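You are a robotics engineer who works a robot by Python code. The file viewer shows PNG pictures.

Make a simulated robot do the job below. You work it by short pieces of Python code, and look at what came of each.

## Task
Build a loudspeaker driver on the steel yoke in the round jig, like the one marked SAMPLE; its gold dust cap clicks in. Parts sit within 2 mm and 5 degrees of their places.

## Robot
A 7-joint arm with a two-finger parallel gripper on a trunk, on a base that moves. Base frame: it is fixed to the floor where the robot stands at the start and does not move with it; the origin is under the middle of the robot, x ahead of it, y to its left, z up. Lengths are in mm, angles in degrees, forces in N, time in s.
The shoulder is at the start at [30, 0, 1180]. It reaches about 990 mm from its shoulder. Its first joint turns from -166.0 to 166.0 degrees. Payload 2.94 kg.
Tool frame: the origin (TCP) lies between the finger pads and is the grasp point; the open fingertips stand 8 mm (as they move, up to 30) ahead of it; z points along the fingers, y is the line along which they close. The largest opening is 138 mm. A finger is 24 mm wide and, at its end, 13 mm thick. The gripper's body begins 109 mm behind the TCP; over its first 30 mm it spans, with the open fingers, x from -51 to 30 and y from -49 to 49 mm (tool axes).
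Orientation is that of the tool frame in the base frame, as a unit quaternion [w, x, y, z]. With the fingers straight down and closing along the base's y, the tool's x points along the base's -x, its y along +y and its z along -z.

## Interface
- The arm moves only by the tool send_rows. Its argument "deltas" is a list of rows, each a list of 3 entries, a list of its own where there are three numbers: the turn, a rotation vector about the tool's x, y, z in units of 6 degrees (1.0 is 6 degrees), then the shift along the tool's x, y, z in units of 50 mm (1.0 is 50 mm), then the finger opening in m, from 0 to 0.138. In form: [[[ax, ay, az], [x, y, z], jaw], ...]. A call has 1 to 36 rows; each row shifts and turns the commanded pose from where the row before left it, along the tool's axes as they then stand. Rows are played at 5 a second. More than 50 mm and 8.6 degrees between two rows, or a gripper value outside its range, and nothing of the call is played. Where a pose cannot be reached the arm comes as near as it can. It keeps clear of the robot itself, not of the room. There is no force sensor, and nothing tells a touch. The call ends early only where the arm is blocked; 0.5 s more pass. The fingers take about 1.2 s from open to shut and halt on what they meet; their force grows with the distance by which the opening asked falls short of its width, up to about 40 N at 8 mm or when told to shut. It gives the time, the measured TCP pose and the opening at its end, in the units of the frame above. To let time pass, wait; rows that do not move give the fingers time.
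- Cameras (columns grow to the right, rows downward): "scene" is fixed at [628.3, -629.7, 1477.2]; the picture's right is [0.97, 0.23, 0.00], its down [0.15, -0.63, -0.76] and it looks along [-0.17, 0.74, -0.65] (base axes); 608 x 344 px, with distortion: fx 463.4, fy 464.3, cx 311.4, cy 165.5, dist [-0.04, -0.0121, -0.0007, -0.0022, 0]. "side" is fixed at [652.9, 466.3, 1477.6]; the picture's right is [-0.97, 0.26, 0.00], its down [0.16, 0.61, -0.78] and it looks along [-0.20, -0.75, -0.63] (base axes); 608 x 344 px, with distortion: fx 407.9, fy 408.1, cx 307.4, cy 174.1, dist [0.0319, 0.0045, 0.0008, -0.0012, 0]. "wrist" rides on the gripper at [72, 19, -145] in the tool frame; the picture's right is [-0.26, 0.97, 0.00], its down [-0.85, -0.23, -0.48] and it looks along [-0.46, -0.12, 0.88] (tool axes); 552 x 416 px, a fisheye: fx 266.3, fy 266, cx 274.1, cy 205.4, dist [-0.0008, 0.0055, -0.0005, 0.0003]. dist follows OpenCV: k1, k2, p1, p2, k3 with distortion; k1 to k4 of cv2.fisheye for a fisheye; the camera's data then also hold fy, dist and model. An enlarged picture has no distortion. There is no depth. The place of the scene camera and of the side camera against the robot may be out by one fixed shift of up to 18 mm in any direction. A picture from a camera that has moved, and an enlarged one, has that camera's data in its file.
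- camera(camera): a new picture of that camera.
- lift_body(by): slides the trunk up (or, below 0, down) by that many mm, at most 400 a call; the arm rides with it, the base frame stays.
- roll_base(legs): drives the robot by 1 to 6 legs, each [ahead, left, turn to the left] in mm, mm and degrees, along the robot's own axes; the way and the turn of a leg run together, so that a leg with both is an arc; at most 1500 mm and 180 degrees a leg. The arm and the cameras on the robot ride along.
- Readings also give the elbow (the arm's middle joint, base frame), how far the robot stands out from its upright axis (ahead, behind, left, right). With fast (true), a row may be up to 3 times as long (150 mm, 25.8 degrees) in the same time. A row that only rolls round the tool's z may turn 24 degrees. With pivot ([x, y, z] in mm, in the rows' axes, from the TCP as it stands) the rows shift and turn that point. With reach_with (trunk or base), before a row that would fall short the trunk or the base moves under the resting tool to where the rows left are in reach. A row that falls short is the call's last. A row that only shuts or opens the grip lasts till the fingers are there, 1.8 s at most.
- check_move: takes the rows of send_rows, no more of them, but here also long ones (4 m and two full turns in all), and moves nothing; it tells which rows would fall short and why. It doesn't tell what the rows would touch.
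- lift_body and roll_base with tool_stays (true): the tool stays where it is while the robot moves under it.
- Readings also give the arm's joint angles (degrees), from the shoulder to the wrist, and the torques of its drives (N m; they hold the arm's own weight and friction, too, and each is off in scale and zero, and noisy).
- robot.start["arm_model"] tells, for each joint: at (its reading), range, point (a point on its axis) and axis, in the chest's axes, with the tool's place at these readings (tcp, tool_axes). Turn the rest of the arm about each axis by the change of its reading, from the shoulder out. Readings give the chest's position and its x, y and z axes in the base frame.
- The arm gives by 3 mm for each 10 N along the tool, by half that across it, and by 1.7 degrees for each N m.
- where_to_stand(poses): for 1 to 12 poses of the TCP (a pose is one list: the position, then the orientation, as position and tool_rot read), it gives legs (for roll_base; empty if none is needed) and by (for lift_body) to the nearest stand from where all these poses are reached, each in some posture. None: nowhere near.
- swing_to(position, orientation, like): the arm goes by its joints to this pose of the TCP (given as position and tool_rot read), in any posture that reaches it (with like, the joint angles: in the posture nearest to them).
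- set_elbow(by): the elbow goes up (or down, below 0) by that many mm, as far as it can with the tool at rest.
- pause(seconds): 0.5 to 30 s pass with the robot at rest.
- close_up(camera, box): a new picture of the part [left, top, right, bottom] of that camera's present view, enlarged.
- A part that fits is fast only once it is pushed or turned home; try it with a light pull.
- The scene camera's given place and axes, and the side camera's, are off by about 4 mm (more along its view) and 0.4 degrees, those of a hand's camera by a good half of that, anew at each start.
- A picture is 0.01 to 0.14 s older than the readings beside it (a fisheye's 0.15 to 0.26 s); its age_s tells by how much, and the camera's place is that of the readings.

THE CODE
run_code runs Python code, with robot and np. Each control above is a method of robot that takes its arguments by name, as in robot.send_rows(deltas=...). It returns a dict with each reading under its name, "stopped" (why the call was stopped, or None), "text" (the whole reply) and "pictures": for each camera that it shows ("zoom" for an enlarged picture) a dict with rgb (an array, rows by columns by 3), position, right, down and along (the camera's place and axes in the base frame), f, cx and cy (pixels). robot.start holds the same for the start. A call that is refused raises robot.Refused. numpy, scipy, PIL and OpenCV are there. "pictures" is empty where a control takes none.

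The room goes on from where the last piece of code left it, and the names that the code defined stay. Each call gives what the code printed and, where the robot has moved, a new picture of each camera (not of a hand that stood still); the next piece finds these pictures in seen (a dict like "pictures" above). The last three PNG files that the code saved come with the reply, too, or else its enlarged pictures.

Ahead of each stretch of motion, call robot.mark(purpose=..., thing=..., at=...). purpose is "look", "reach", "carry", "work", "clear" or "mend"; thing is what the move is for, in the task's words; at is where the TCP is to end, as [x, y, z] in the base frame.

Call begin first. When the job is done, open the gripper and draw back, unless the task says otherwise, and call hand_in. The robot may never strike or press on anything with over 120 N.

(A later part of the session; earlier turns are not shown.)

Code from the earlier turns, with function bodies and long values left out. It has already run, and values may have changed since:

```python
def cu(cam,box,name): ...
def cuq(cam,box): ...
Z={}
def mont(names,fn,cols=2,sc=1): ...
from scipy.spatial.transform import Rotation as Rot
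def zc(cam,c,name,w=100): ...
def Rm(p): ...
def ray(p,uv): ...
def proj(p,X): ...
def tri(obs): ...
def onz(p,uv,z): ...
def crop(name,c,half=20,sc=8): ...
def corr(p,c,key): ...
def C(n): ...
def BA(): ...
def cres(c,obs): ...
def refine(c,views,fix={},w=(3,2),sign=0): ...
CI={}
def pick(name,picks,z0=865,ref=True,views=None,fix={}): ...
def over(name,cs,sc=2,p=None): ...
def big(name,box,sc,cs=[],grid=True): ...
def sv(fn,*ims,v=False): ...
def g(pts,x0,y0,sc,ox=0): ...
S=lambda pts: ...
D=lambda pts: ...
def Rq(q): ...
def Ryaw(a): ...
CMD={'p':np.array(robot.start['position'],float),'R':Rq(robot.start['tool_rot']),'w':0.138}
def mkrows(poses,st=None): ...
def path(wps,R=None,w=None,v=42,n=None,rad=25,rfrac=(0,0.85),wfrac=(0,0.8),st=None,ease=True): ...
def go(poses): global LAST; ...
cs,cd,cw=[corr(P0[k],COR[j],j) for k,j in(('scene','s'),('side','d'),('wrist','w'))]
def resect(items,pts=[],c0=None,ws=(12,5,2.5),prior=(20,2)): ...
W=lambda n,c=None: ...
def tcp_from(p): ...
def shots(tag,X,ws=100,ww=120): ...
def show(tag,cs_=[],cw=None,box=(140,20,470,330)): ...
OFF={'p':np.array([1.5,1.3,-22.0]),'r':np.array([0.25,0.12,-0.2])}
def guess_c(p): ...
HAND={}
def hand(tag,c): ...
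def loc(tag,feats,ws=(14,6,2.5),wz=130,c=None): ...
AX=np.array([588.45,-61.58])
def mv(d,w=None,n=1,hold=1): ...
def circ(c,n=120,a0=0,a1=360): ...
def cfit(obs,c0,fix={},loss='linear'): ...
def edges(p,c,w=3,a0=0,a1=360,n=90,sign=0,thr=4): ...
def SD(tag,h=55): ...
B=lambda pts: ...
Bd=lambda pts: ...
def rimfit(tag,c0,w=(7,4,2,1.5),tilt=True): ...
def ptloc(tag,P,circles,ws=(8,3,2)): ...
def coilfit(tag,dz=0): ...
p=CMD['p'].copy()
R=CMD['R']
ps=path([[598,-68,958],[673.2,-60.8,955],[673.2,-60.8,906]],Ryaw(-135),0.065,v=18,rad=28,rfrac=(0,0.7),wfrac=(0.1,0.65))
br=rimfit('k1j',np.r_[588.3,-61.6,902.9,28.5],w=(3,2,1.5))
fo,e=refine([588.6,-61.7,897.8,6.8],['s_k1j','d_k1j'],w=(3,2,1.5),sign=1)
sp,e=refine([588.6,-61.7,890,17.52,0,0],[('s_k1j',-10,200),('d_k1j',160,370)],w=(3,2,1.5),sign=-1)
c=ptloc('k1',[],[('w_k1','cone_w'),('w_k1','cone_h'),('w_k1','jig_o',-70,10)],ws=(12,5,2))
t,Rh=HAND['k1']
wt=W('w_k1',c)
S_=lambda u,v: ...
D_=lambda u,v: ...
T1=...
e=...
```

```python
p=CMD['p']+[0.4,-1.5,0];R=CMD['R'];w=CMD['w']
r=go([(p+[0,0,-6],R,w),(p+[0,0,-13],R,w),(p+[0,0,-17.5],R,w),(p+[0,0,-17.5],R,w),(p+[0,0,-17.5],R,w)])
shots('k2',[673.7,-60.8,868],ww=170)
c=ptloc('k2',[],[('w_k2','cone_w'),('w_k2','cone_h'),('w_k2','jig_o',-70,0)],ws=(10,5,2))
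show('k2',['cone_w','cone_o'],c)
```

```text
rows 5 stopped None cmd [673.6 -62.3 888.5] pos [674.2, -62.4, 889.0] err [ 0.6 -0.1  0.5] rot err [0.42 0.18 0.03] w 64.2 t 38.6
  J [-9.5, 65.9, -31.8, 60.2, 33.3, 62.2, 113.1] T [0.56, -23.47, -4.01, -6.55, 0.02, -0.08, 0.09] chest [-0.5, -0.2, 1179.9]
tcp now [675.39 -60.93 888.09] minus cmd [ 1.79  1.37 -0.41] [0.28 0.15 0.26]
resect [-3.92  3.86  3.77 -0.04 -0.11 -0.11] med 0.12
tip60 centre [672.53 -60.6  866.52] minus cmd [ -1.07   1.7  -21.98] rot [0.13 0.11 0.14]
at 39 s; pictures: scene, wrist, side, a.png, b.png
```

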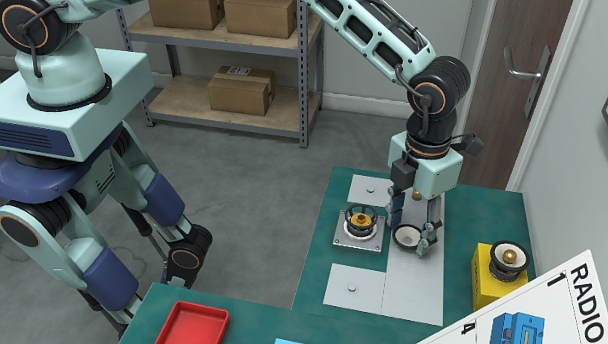

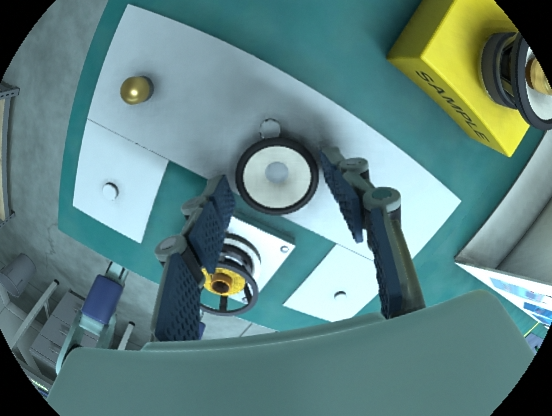

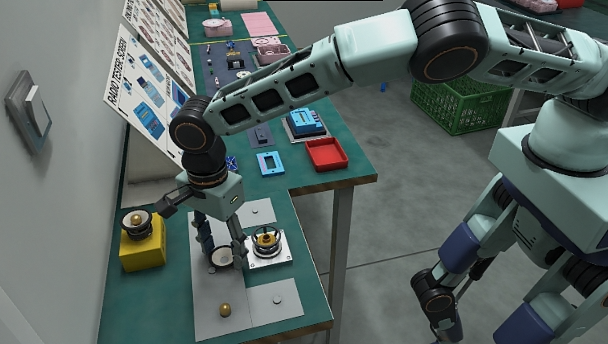

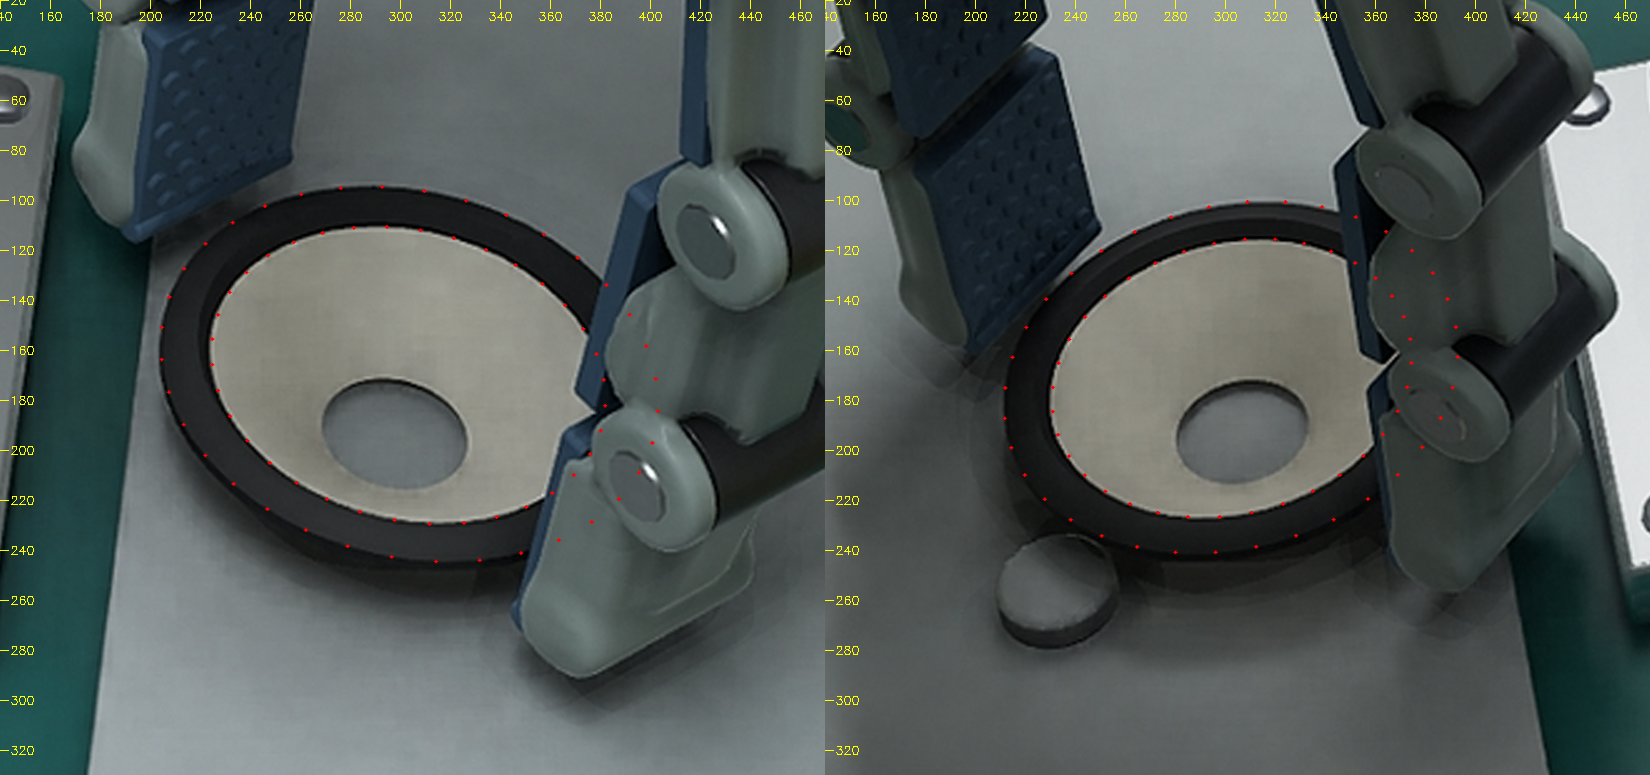

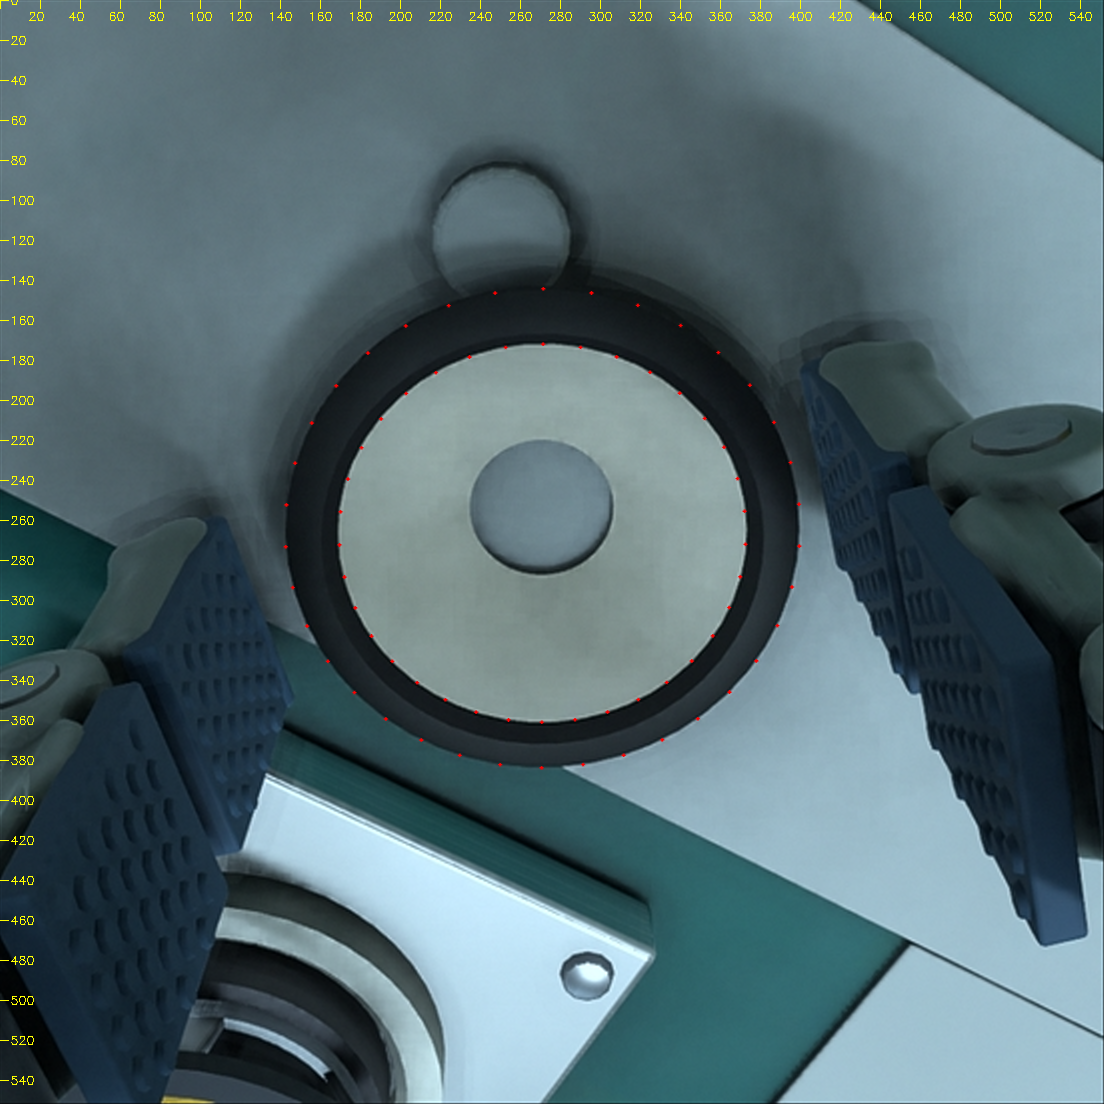

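```python
p=CMD['p']+[0.7,-0.1,-0.2];R=CMD['R']
r=go([(p,R,0.065),(p,R,0.065),(p,R,0.053)])
shots('k3',[673.7,-60.8,868],ww=170)
kw,e=refine(np.r_[CI['cone_w'],0,0],[('s_k3',30,280),('d_k3',190,460)],fix={3:22.46},w=(4,2,1.5)); print('white',kw,e)
kh,e=refine(CI['cone_h'],['s_k3','d_k3'],fix={3:8.41},w=(4,2,1.5)); print('hole',kh,e)
show('k3',[kw,kh],guess_c(Z['wf_k3']))
```

```text
rows 3 stopped None cmd [674.3 -62.4 888.3] pos [675.3, -62.3, 887.4] err [ 1.   0.1 -0.9] rot err [-0.04  0.11 -0.33] w 55.8 t 39.7
  J [-9.7, 66.1, -32.0, 60.0, 33.2, 62.1, 113.8] T [0.84, -24.38, -4.37, -6.55, 0.08, 0.11, 0.04] chest [-0.5, -0.3, 1179.9]
tcp now [676.66 -61.3  887.68] minus cmd [ 2.36  1.1  -0.62] [ 0.04  0.   -0.06]
white [673.6  -60.46 869.43  22.46  -0.16  -0.17] 0.20096229377714492
hole [673.73 -60.44 858.55   8.41] 0.2461921015623788
at 40 s; pictures: scene, wrist, side, a.png, b.png
```

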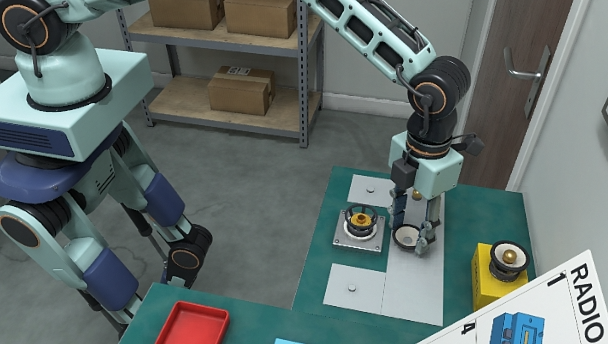

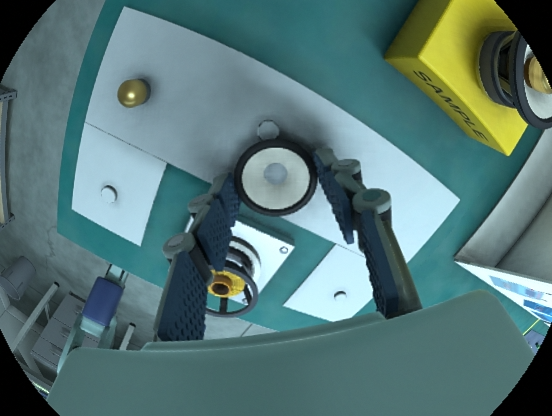

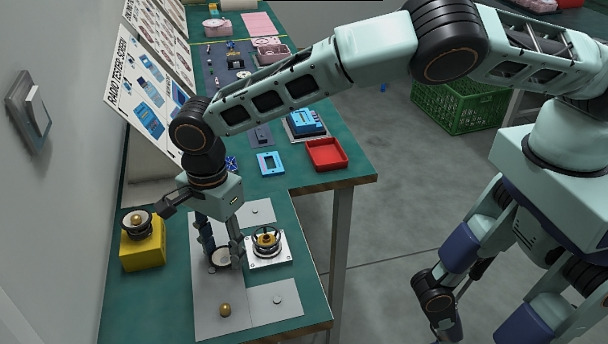

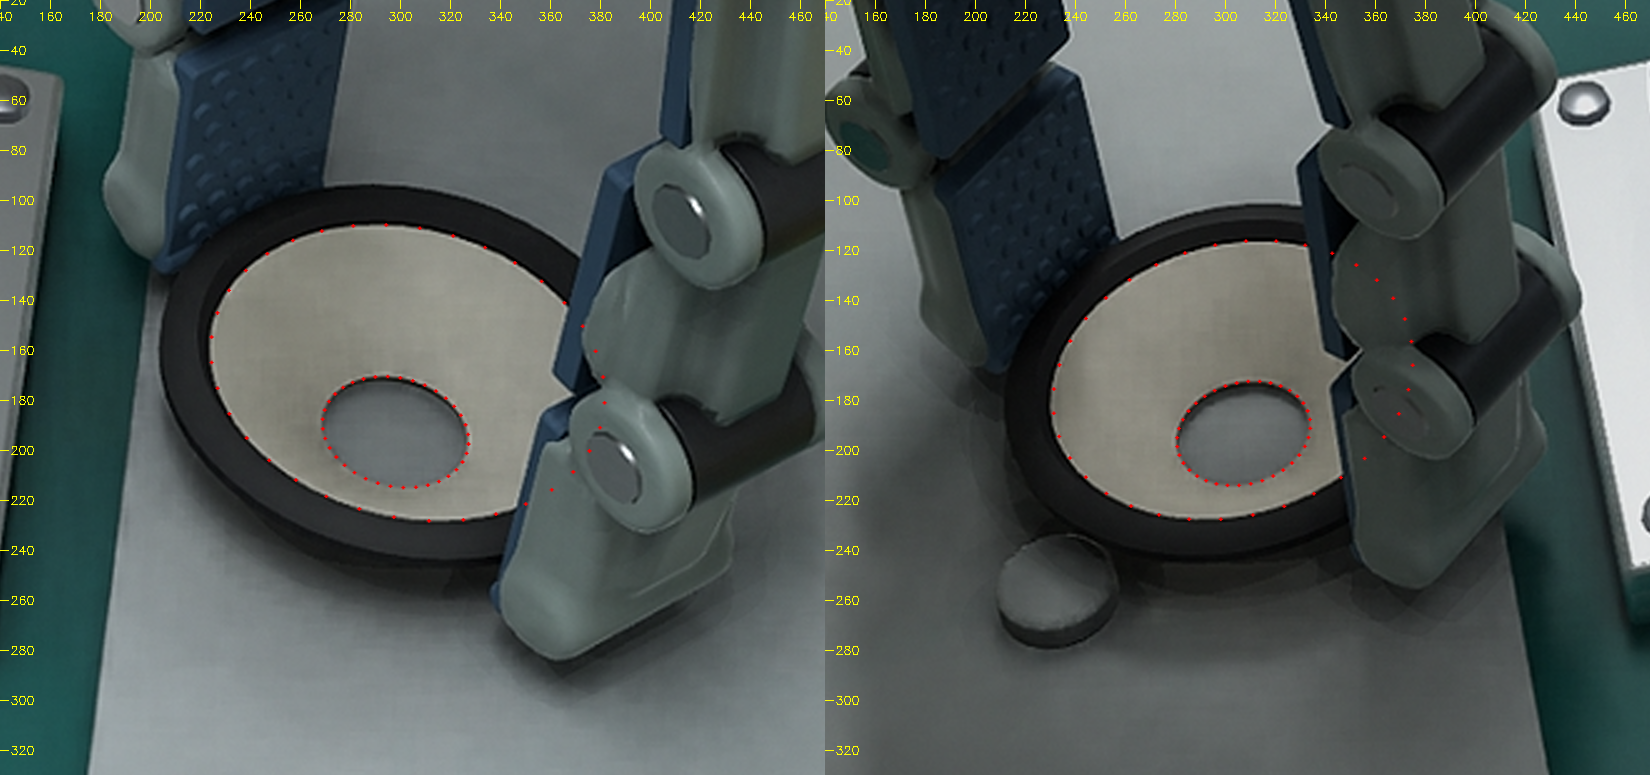

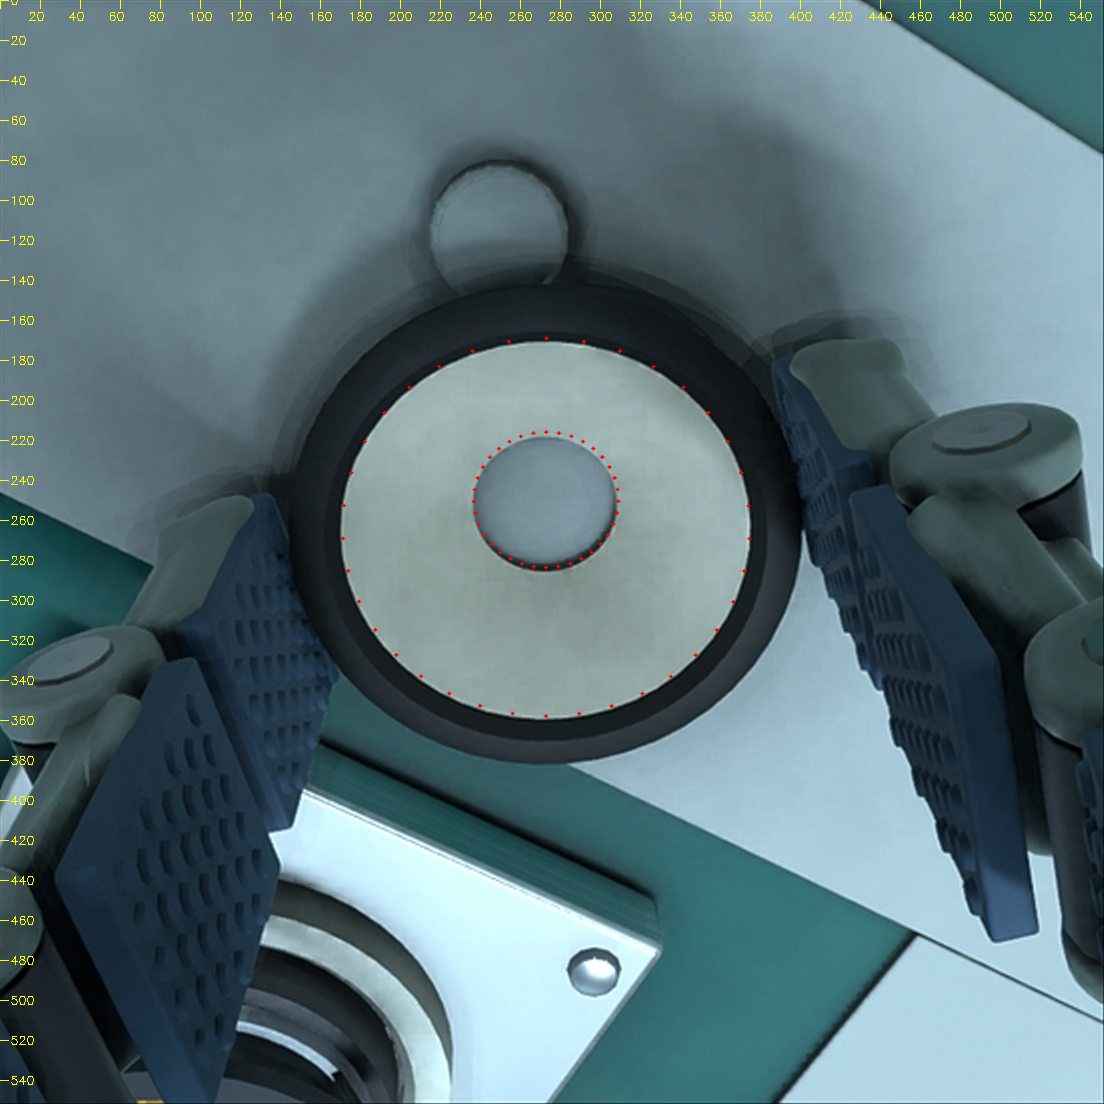

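```python
robot.mark(purpose='carry',thing='cone onto the coil and basket',at=[589.5,-62.3,925.8])
ps=path([[674.3,-62.4,952],[589.5,-62.3,952],[589.5,-62.3,933]],Ryaw(-90),v=18,rad=20,rfrac=(0.3,0.85))
r=go(ps+[ps[-1]]*2)
OFF['p']=np.array([-1,0.7,-22.3]); OFF['r']=np.zeros(3)
shots('k4',[*AX,906],ww=170)
def conefit(tag,c0,w=(8,4,2,1.5)):
    kw,e=refine(np.r_[c0,22.46],SD(tag,70),fix={3:22.46},w=w,sign=-1)
    kw,e=refine(np.r_[kw,0,0],SD(tag,75),fix={3:22.46},w=(2,1.5),sign=-1)
    ax=Rot.from_rotvec([kw[4],kw[5],0],degrees=True).apply([0,0,1])
    kh0=np.r_[kw[:3]-ax*10.89,8.41]
    kh,e2=refine(kh0,['s_'+tag,'d_'+tag],fix={3:8.41},w=(2,1.5),sign=1)
    print('white',kw,round(e,2),'\nhole by axis',kh0,'seen',kh,round(e2,2),'\nneck bottom off tube',(kw[:3]-ax*12.7)-CI['F'][:3],' seen',kh[:2]-CI['F'][:2])
    sv('a.png',big('s_'+tag,(180,50,430,290),3.3,[kw,kh]),big('d_'+tag,(180,50,430,290),3.3,[kw,kh]))
    zc('wrist',(277,175),'w_%s_z'%tag,90); sv('b.png',big(Z['w_%s_z'%tag],(0,0,552,552),1.8))
    return kw,kh
kw,kh=conefit('k4',CMD['p']+[-1,0.7,-18.7])
```

```text
rows 14 stopped None cmd [589.5 -62.3 933. ] pos [590.8, -60.6, 932.2] err [ 1.3  1.7 -0.8] rot err [-0.24  0.08 -0.32] w 55.8 t 42.6
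  J [-10.0, 47.5, -24.3, 86.5, 22.8, 51.0, 68.5] T [0.48, -20.48, -3.51, -7.08, 0.03, 0.09, 0.14] chest [-0.5, -0.2, 1179.9]
tcp now [589.96 -61.11 929.45] minus cmd [ 0.46  1.19 -3.55] [-0.19  0.06 -0.12]
white [588.11 -60.28 912.87  22.46  -0.01  -0.22] 0.24 
hole by axis [588.15 -60.28 901.98   8.41] seen [588.13 -60.28 901.97   8.41] 0.15 
neck bottom off tube [-0.39  1.43  2.22]  seen [-0.43  1.42]
at 43 s; pictures: scene, wrist, side, a.png, b.png
```

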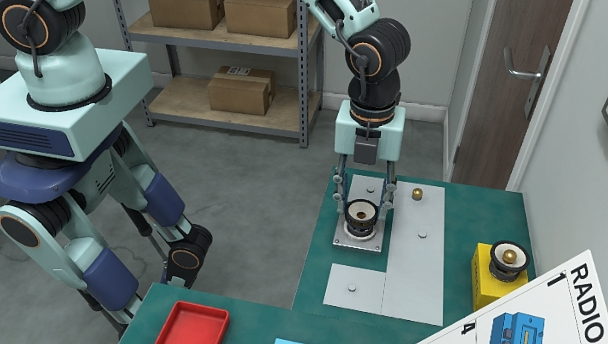

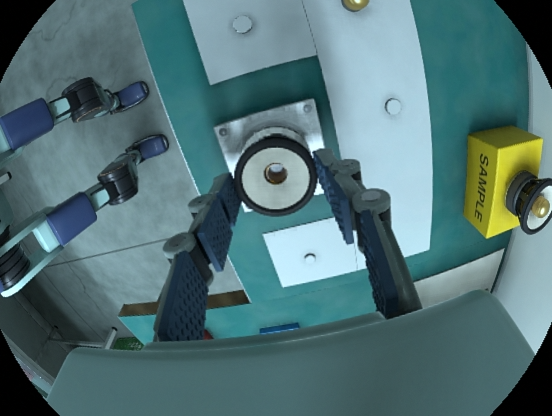

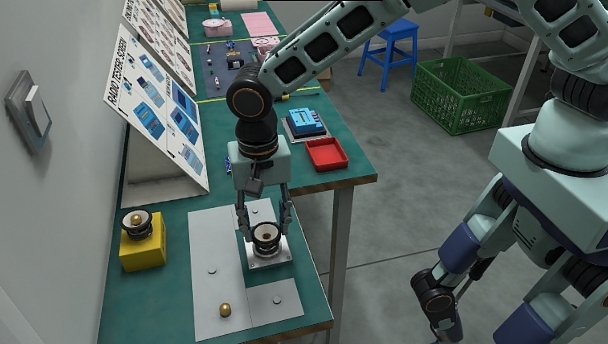

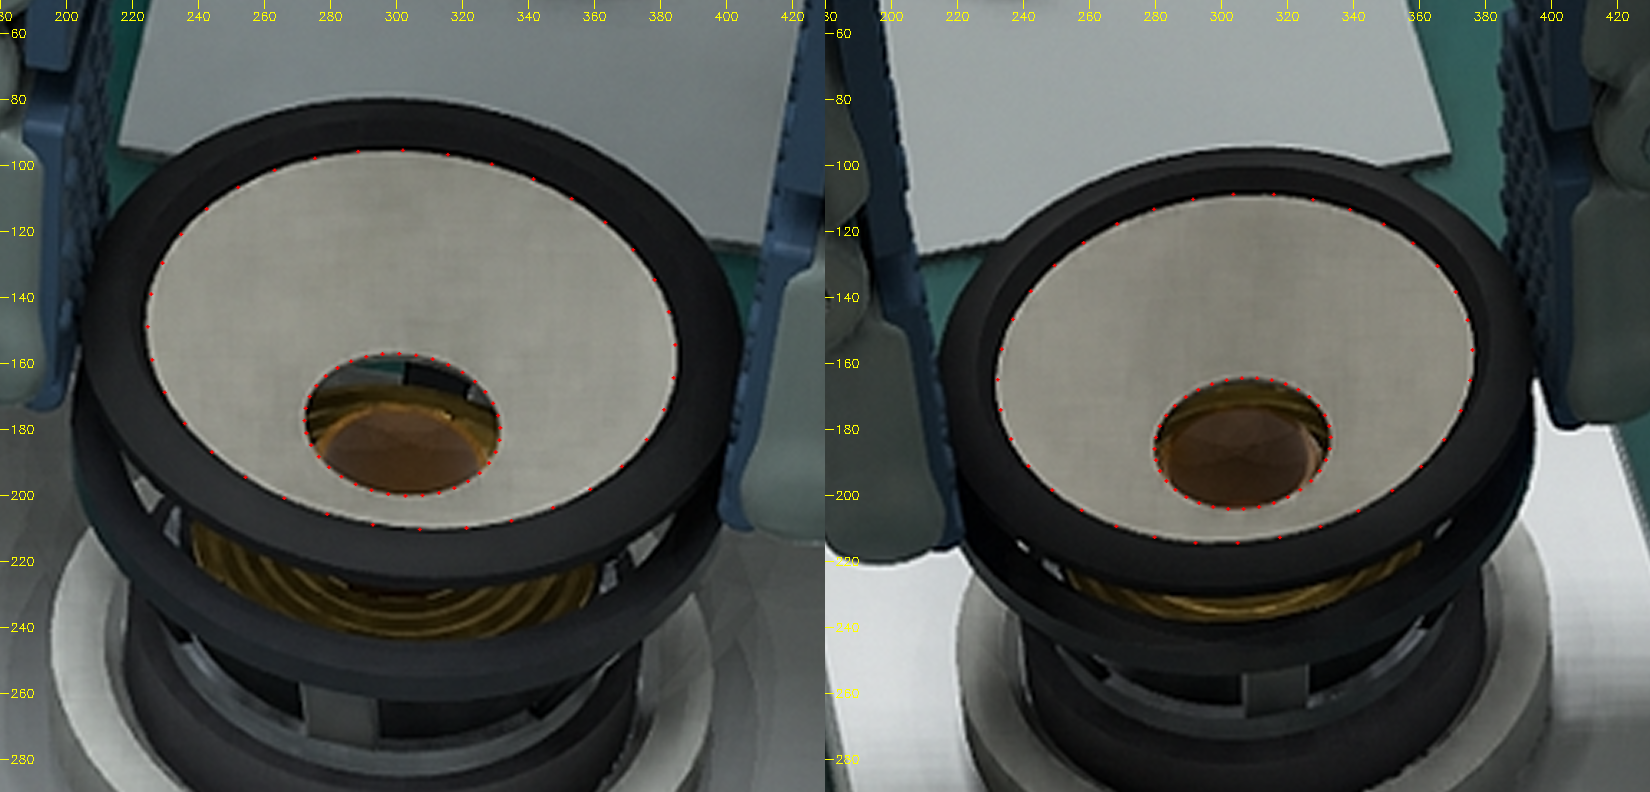

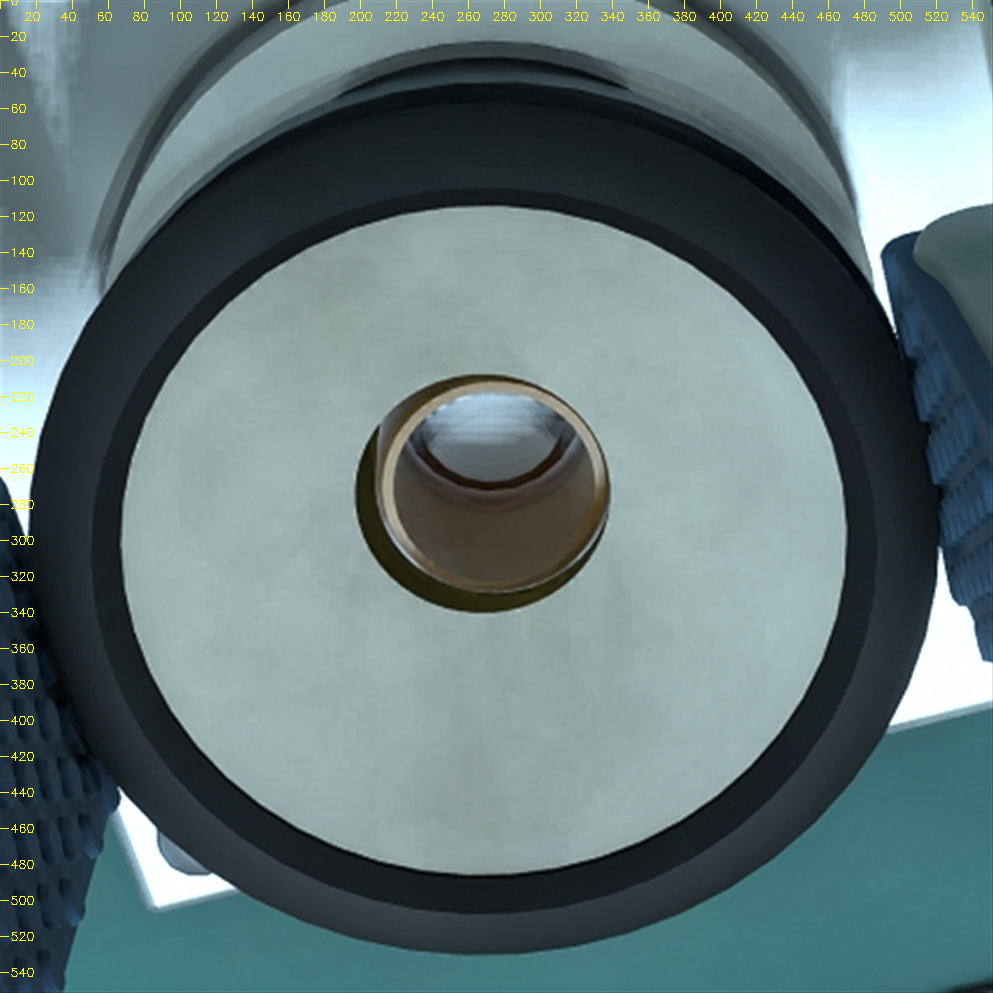

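```python
r=mv([0.1,-1.0,-1.2],hold=2)
shots('k5',[*AX,905],ww=170)
kw,kh=conefit('k5',np.r_[588.5,-61.6,kw[2]-1.2],w=(6,3,2))
```

```text
rows 3 stopped None cmd [589.6 -63.3 931.8] pos [590.9, -60.7, 932.3] err [1.3 2.6 0.5] rot err [-0.24  0.08 -0.32] w 55.8 t 43.3
  J [-10.0, 47.5, -24.3, 86.5, 22.8, 51.0, 68.5] T [0.57, -20.41, -3.28, -6.42, -0.01, 0.05, 0.09] chest [-0.5, -0.2, 1179.9]
tcp now [590.01 -61.22 929.56] minus cmd [ 0.41  2.08 -2.24] [-0.2   0.06 -0.16]
white [588.19 -60.36 913.02  22.46  -0.01  -0.22] 0.26 
hole by axis [588.24 -60.36 902.13   8.41] seen [588.21 -60.37 902.14   8.41] 0.15 
neck bottom off tube [-0.31  1.34  2.37]  seen [-0.35  1.34]
at 43 s; pictures: scene, wrist, side, a.png, b.png
```

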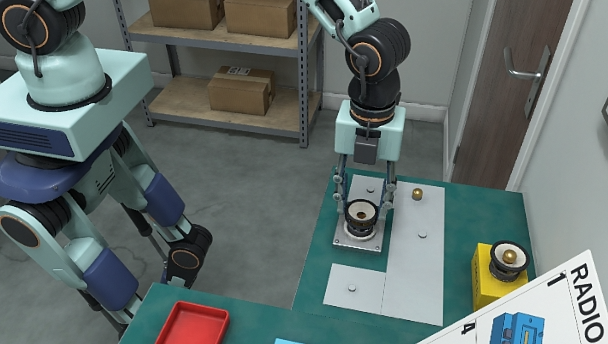

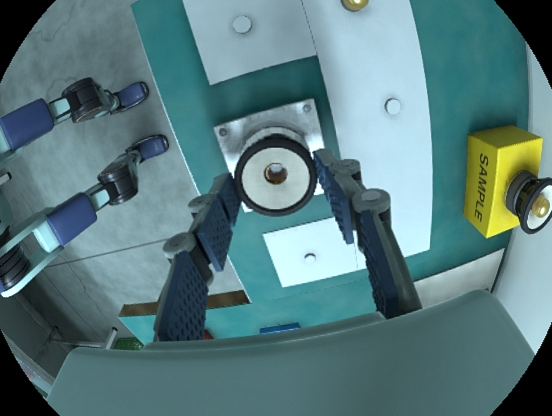

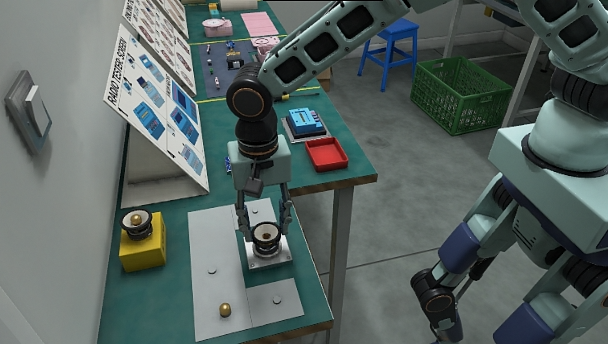

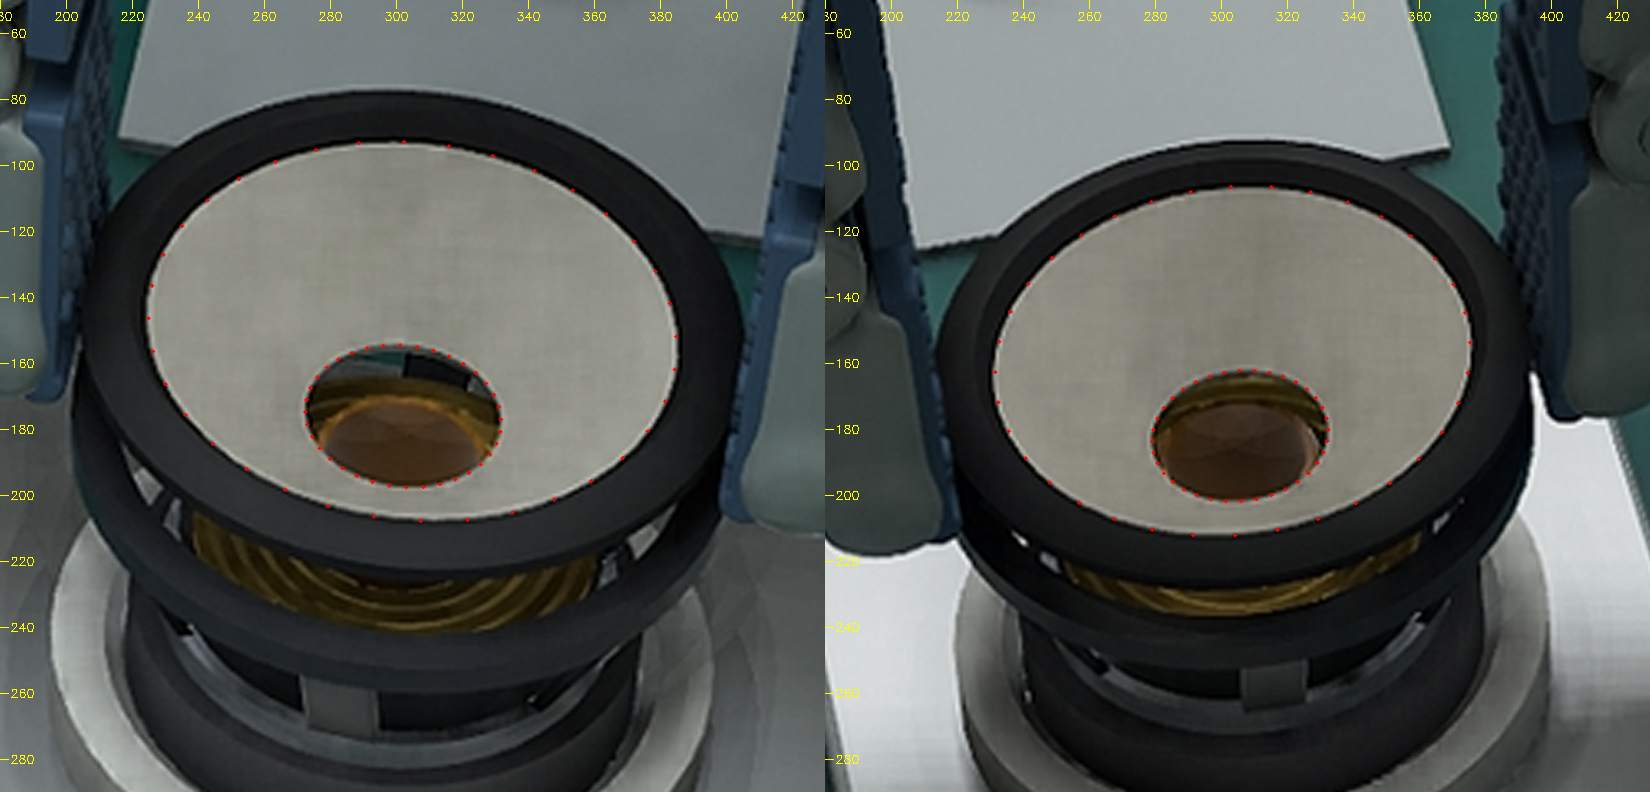

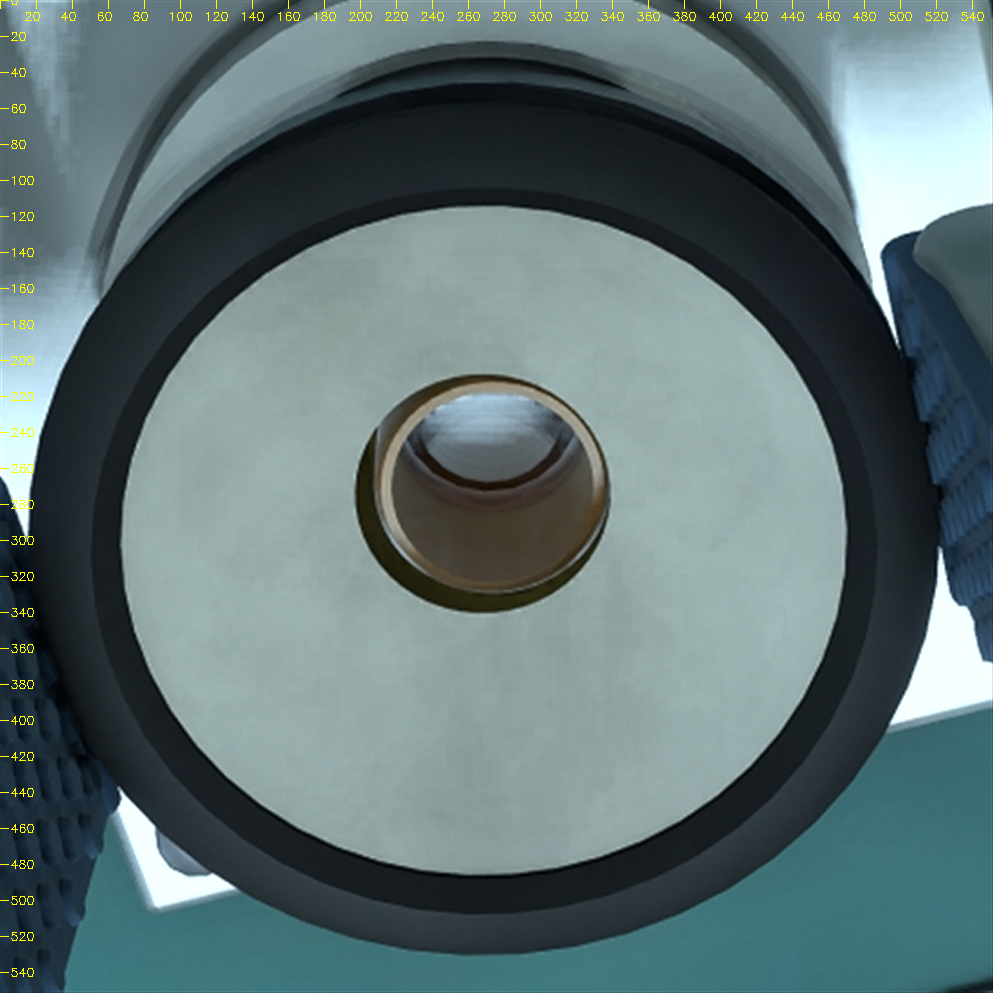

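```python
r=mv([0.15,-0.7,-0.9],hold=2)
shots('k6',[*AX,905],ww=170)
kw,kh=conefit('k6',np.r_[588.5,-61.4,kw[2]-1.0],w=(7,3,2))
```

```text
rows 3 stopped None cmd [589.75 -64.   930.9 ] pos [589.8, -63.0, 930.2] err [ 0.05  1.   -0.7 ] rot err [-0.24  0.08 -0.32] w 55.8 t 44.0
  J [-9.8, 47.7, -24.3, 86.4, 22.8, 50.9, 68.4] T [0.62, -20.25, -3.38, -6.48, 0.03, -0.01, 0.11] chest [-0.5, -0.2, 1179.9]
tcp now [591.74 -61.66 929.4 ] minus cmd [ 1.99  2.34 -1.5 ] [-0.14  0.08 -0.17]
white [588.43 -61.3  911.97  22.46   0.01  -0.22] 0.23 
hole by axis [588.48 -61.29 901.08   8.41] seen [588.46 -61.3  901.07   8.41] 0.16 
neck bottom off tube [-0.07  0.41  1.32]  seen [-0.1  0.4]
at 44 s; pictures: scene, wrist, side, a.png, b.png
```

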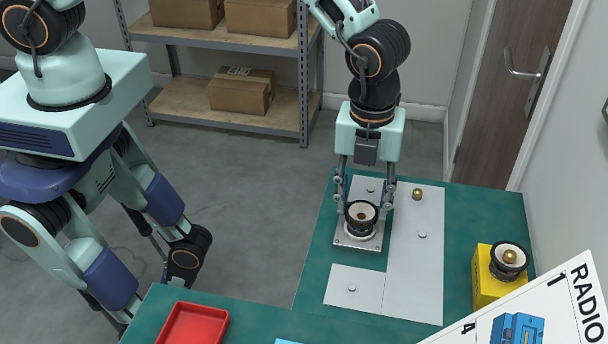

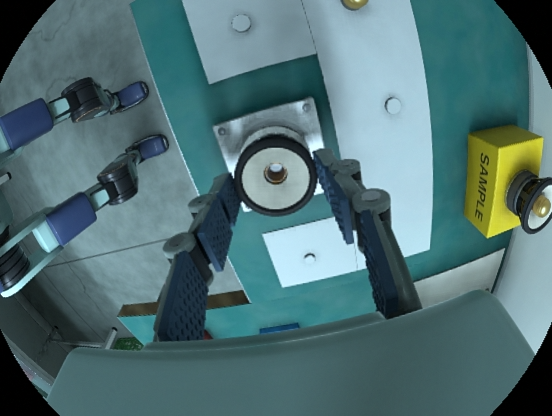

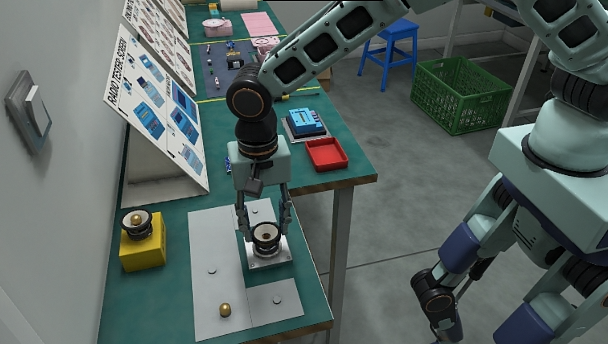

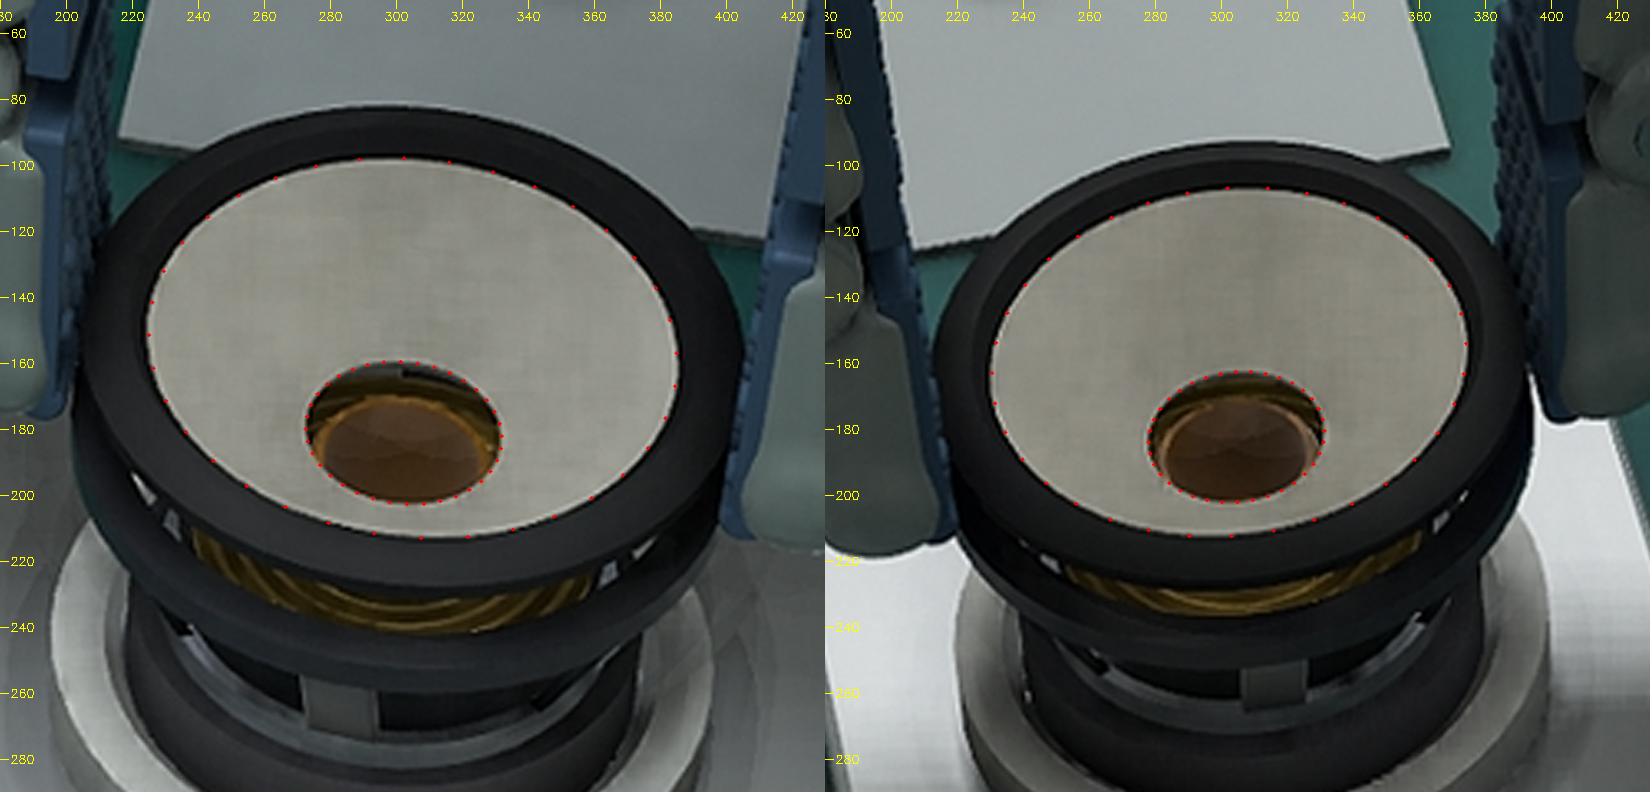

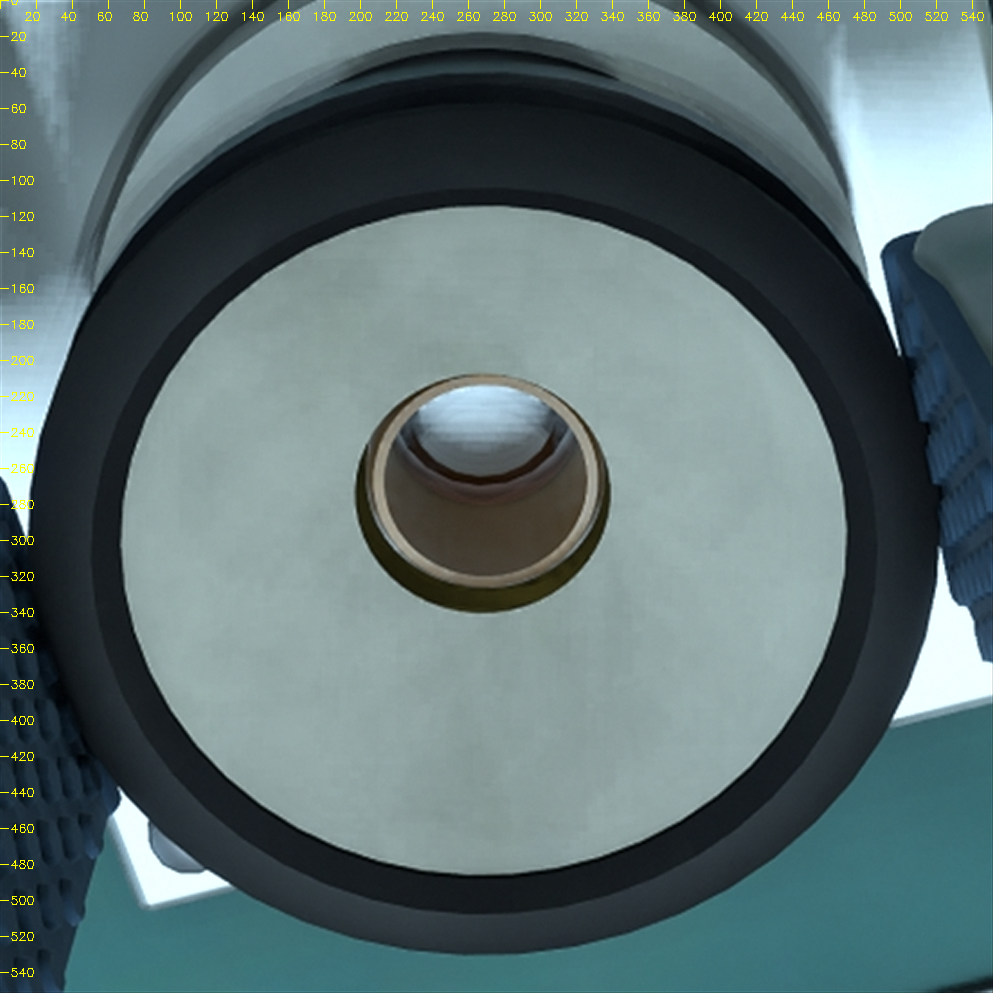

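```python
p=CMD['p']+[0,-0.3,0];R=CMD['R'];w=CMD['w']
r=go([(p+[0,0,-1.2],R,w),(p+[0,0,-3],R,w),(p+[0,0,-4.9],R,w),(p+[0,0,-4.9],R,w)])
shots('k7',[*AX,901],ww=170)
kw,kh=conefit('k7',np.r_[588.5,-61.6,kw[2]-4.9],w=(7,3,2))
```

```text
rows 4 stopped None cmd [589.75 -64.3  926.  ] pos [591.4, -63.6, 926.7] err [1.65 0.7  0.7 ] rot err [-0.24  0.08 -0.32] w 55.8 t 44.9
  J [-9.6, 48.2, -24.1, 86.3, 23.0, 50.6, 68.2] T [1.14, -19.94, -3.32, -6.9, -0.09, -0.05, 0.01] chest [-0.4, -0.1, 1179.9]
tcp now [591.19 -63.26 925.48] minus cmd [ 1.44  1.04 -0.52] [-0.18  0.15 -0.23]
white [588.76 -62.3  907.41  22.46   0.02  -0.2 ] 0.24 
hole by axis [588.8  -62.29 896.52   8.41] seen [588.77 -62.29 896.63   8.41] 0.14 
neck bottom off tube [ 0.25 -0.59 -3.23]  seen [ 0.22 -0.58]
at 45 s; pictures: scene, wrist, side, a.png, b.png
```

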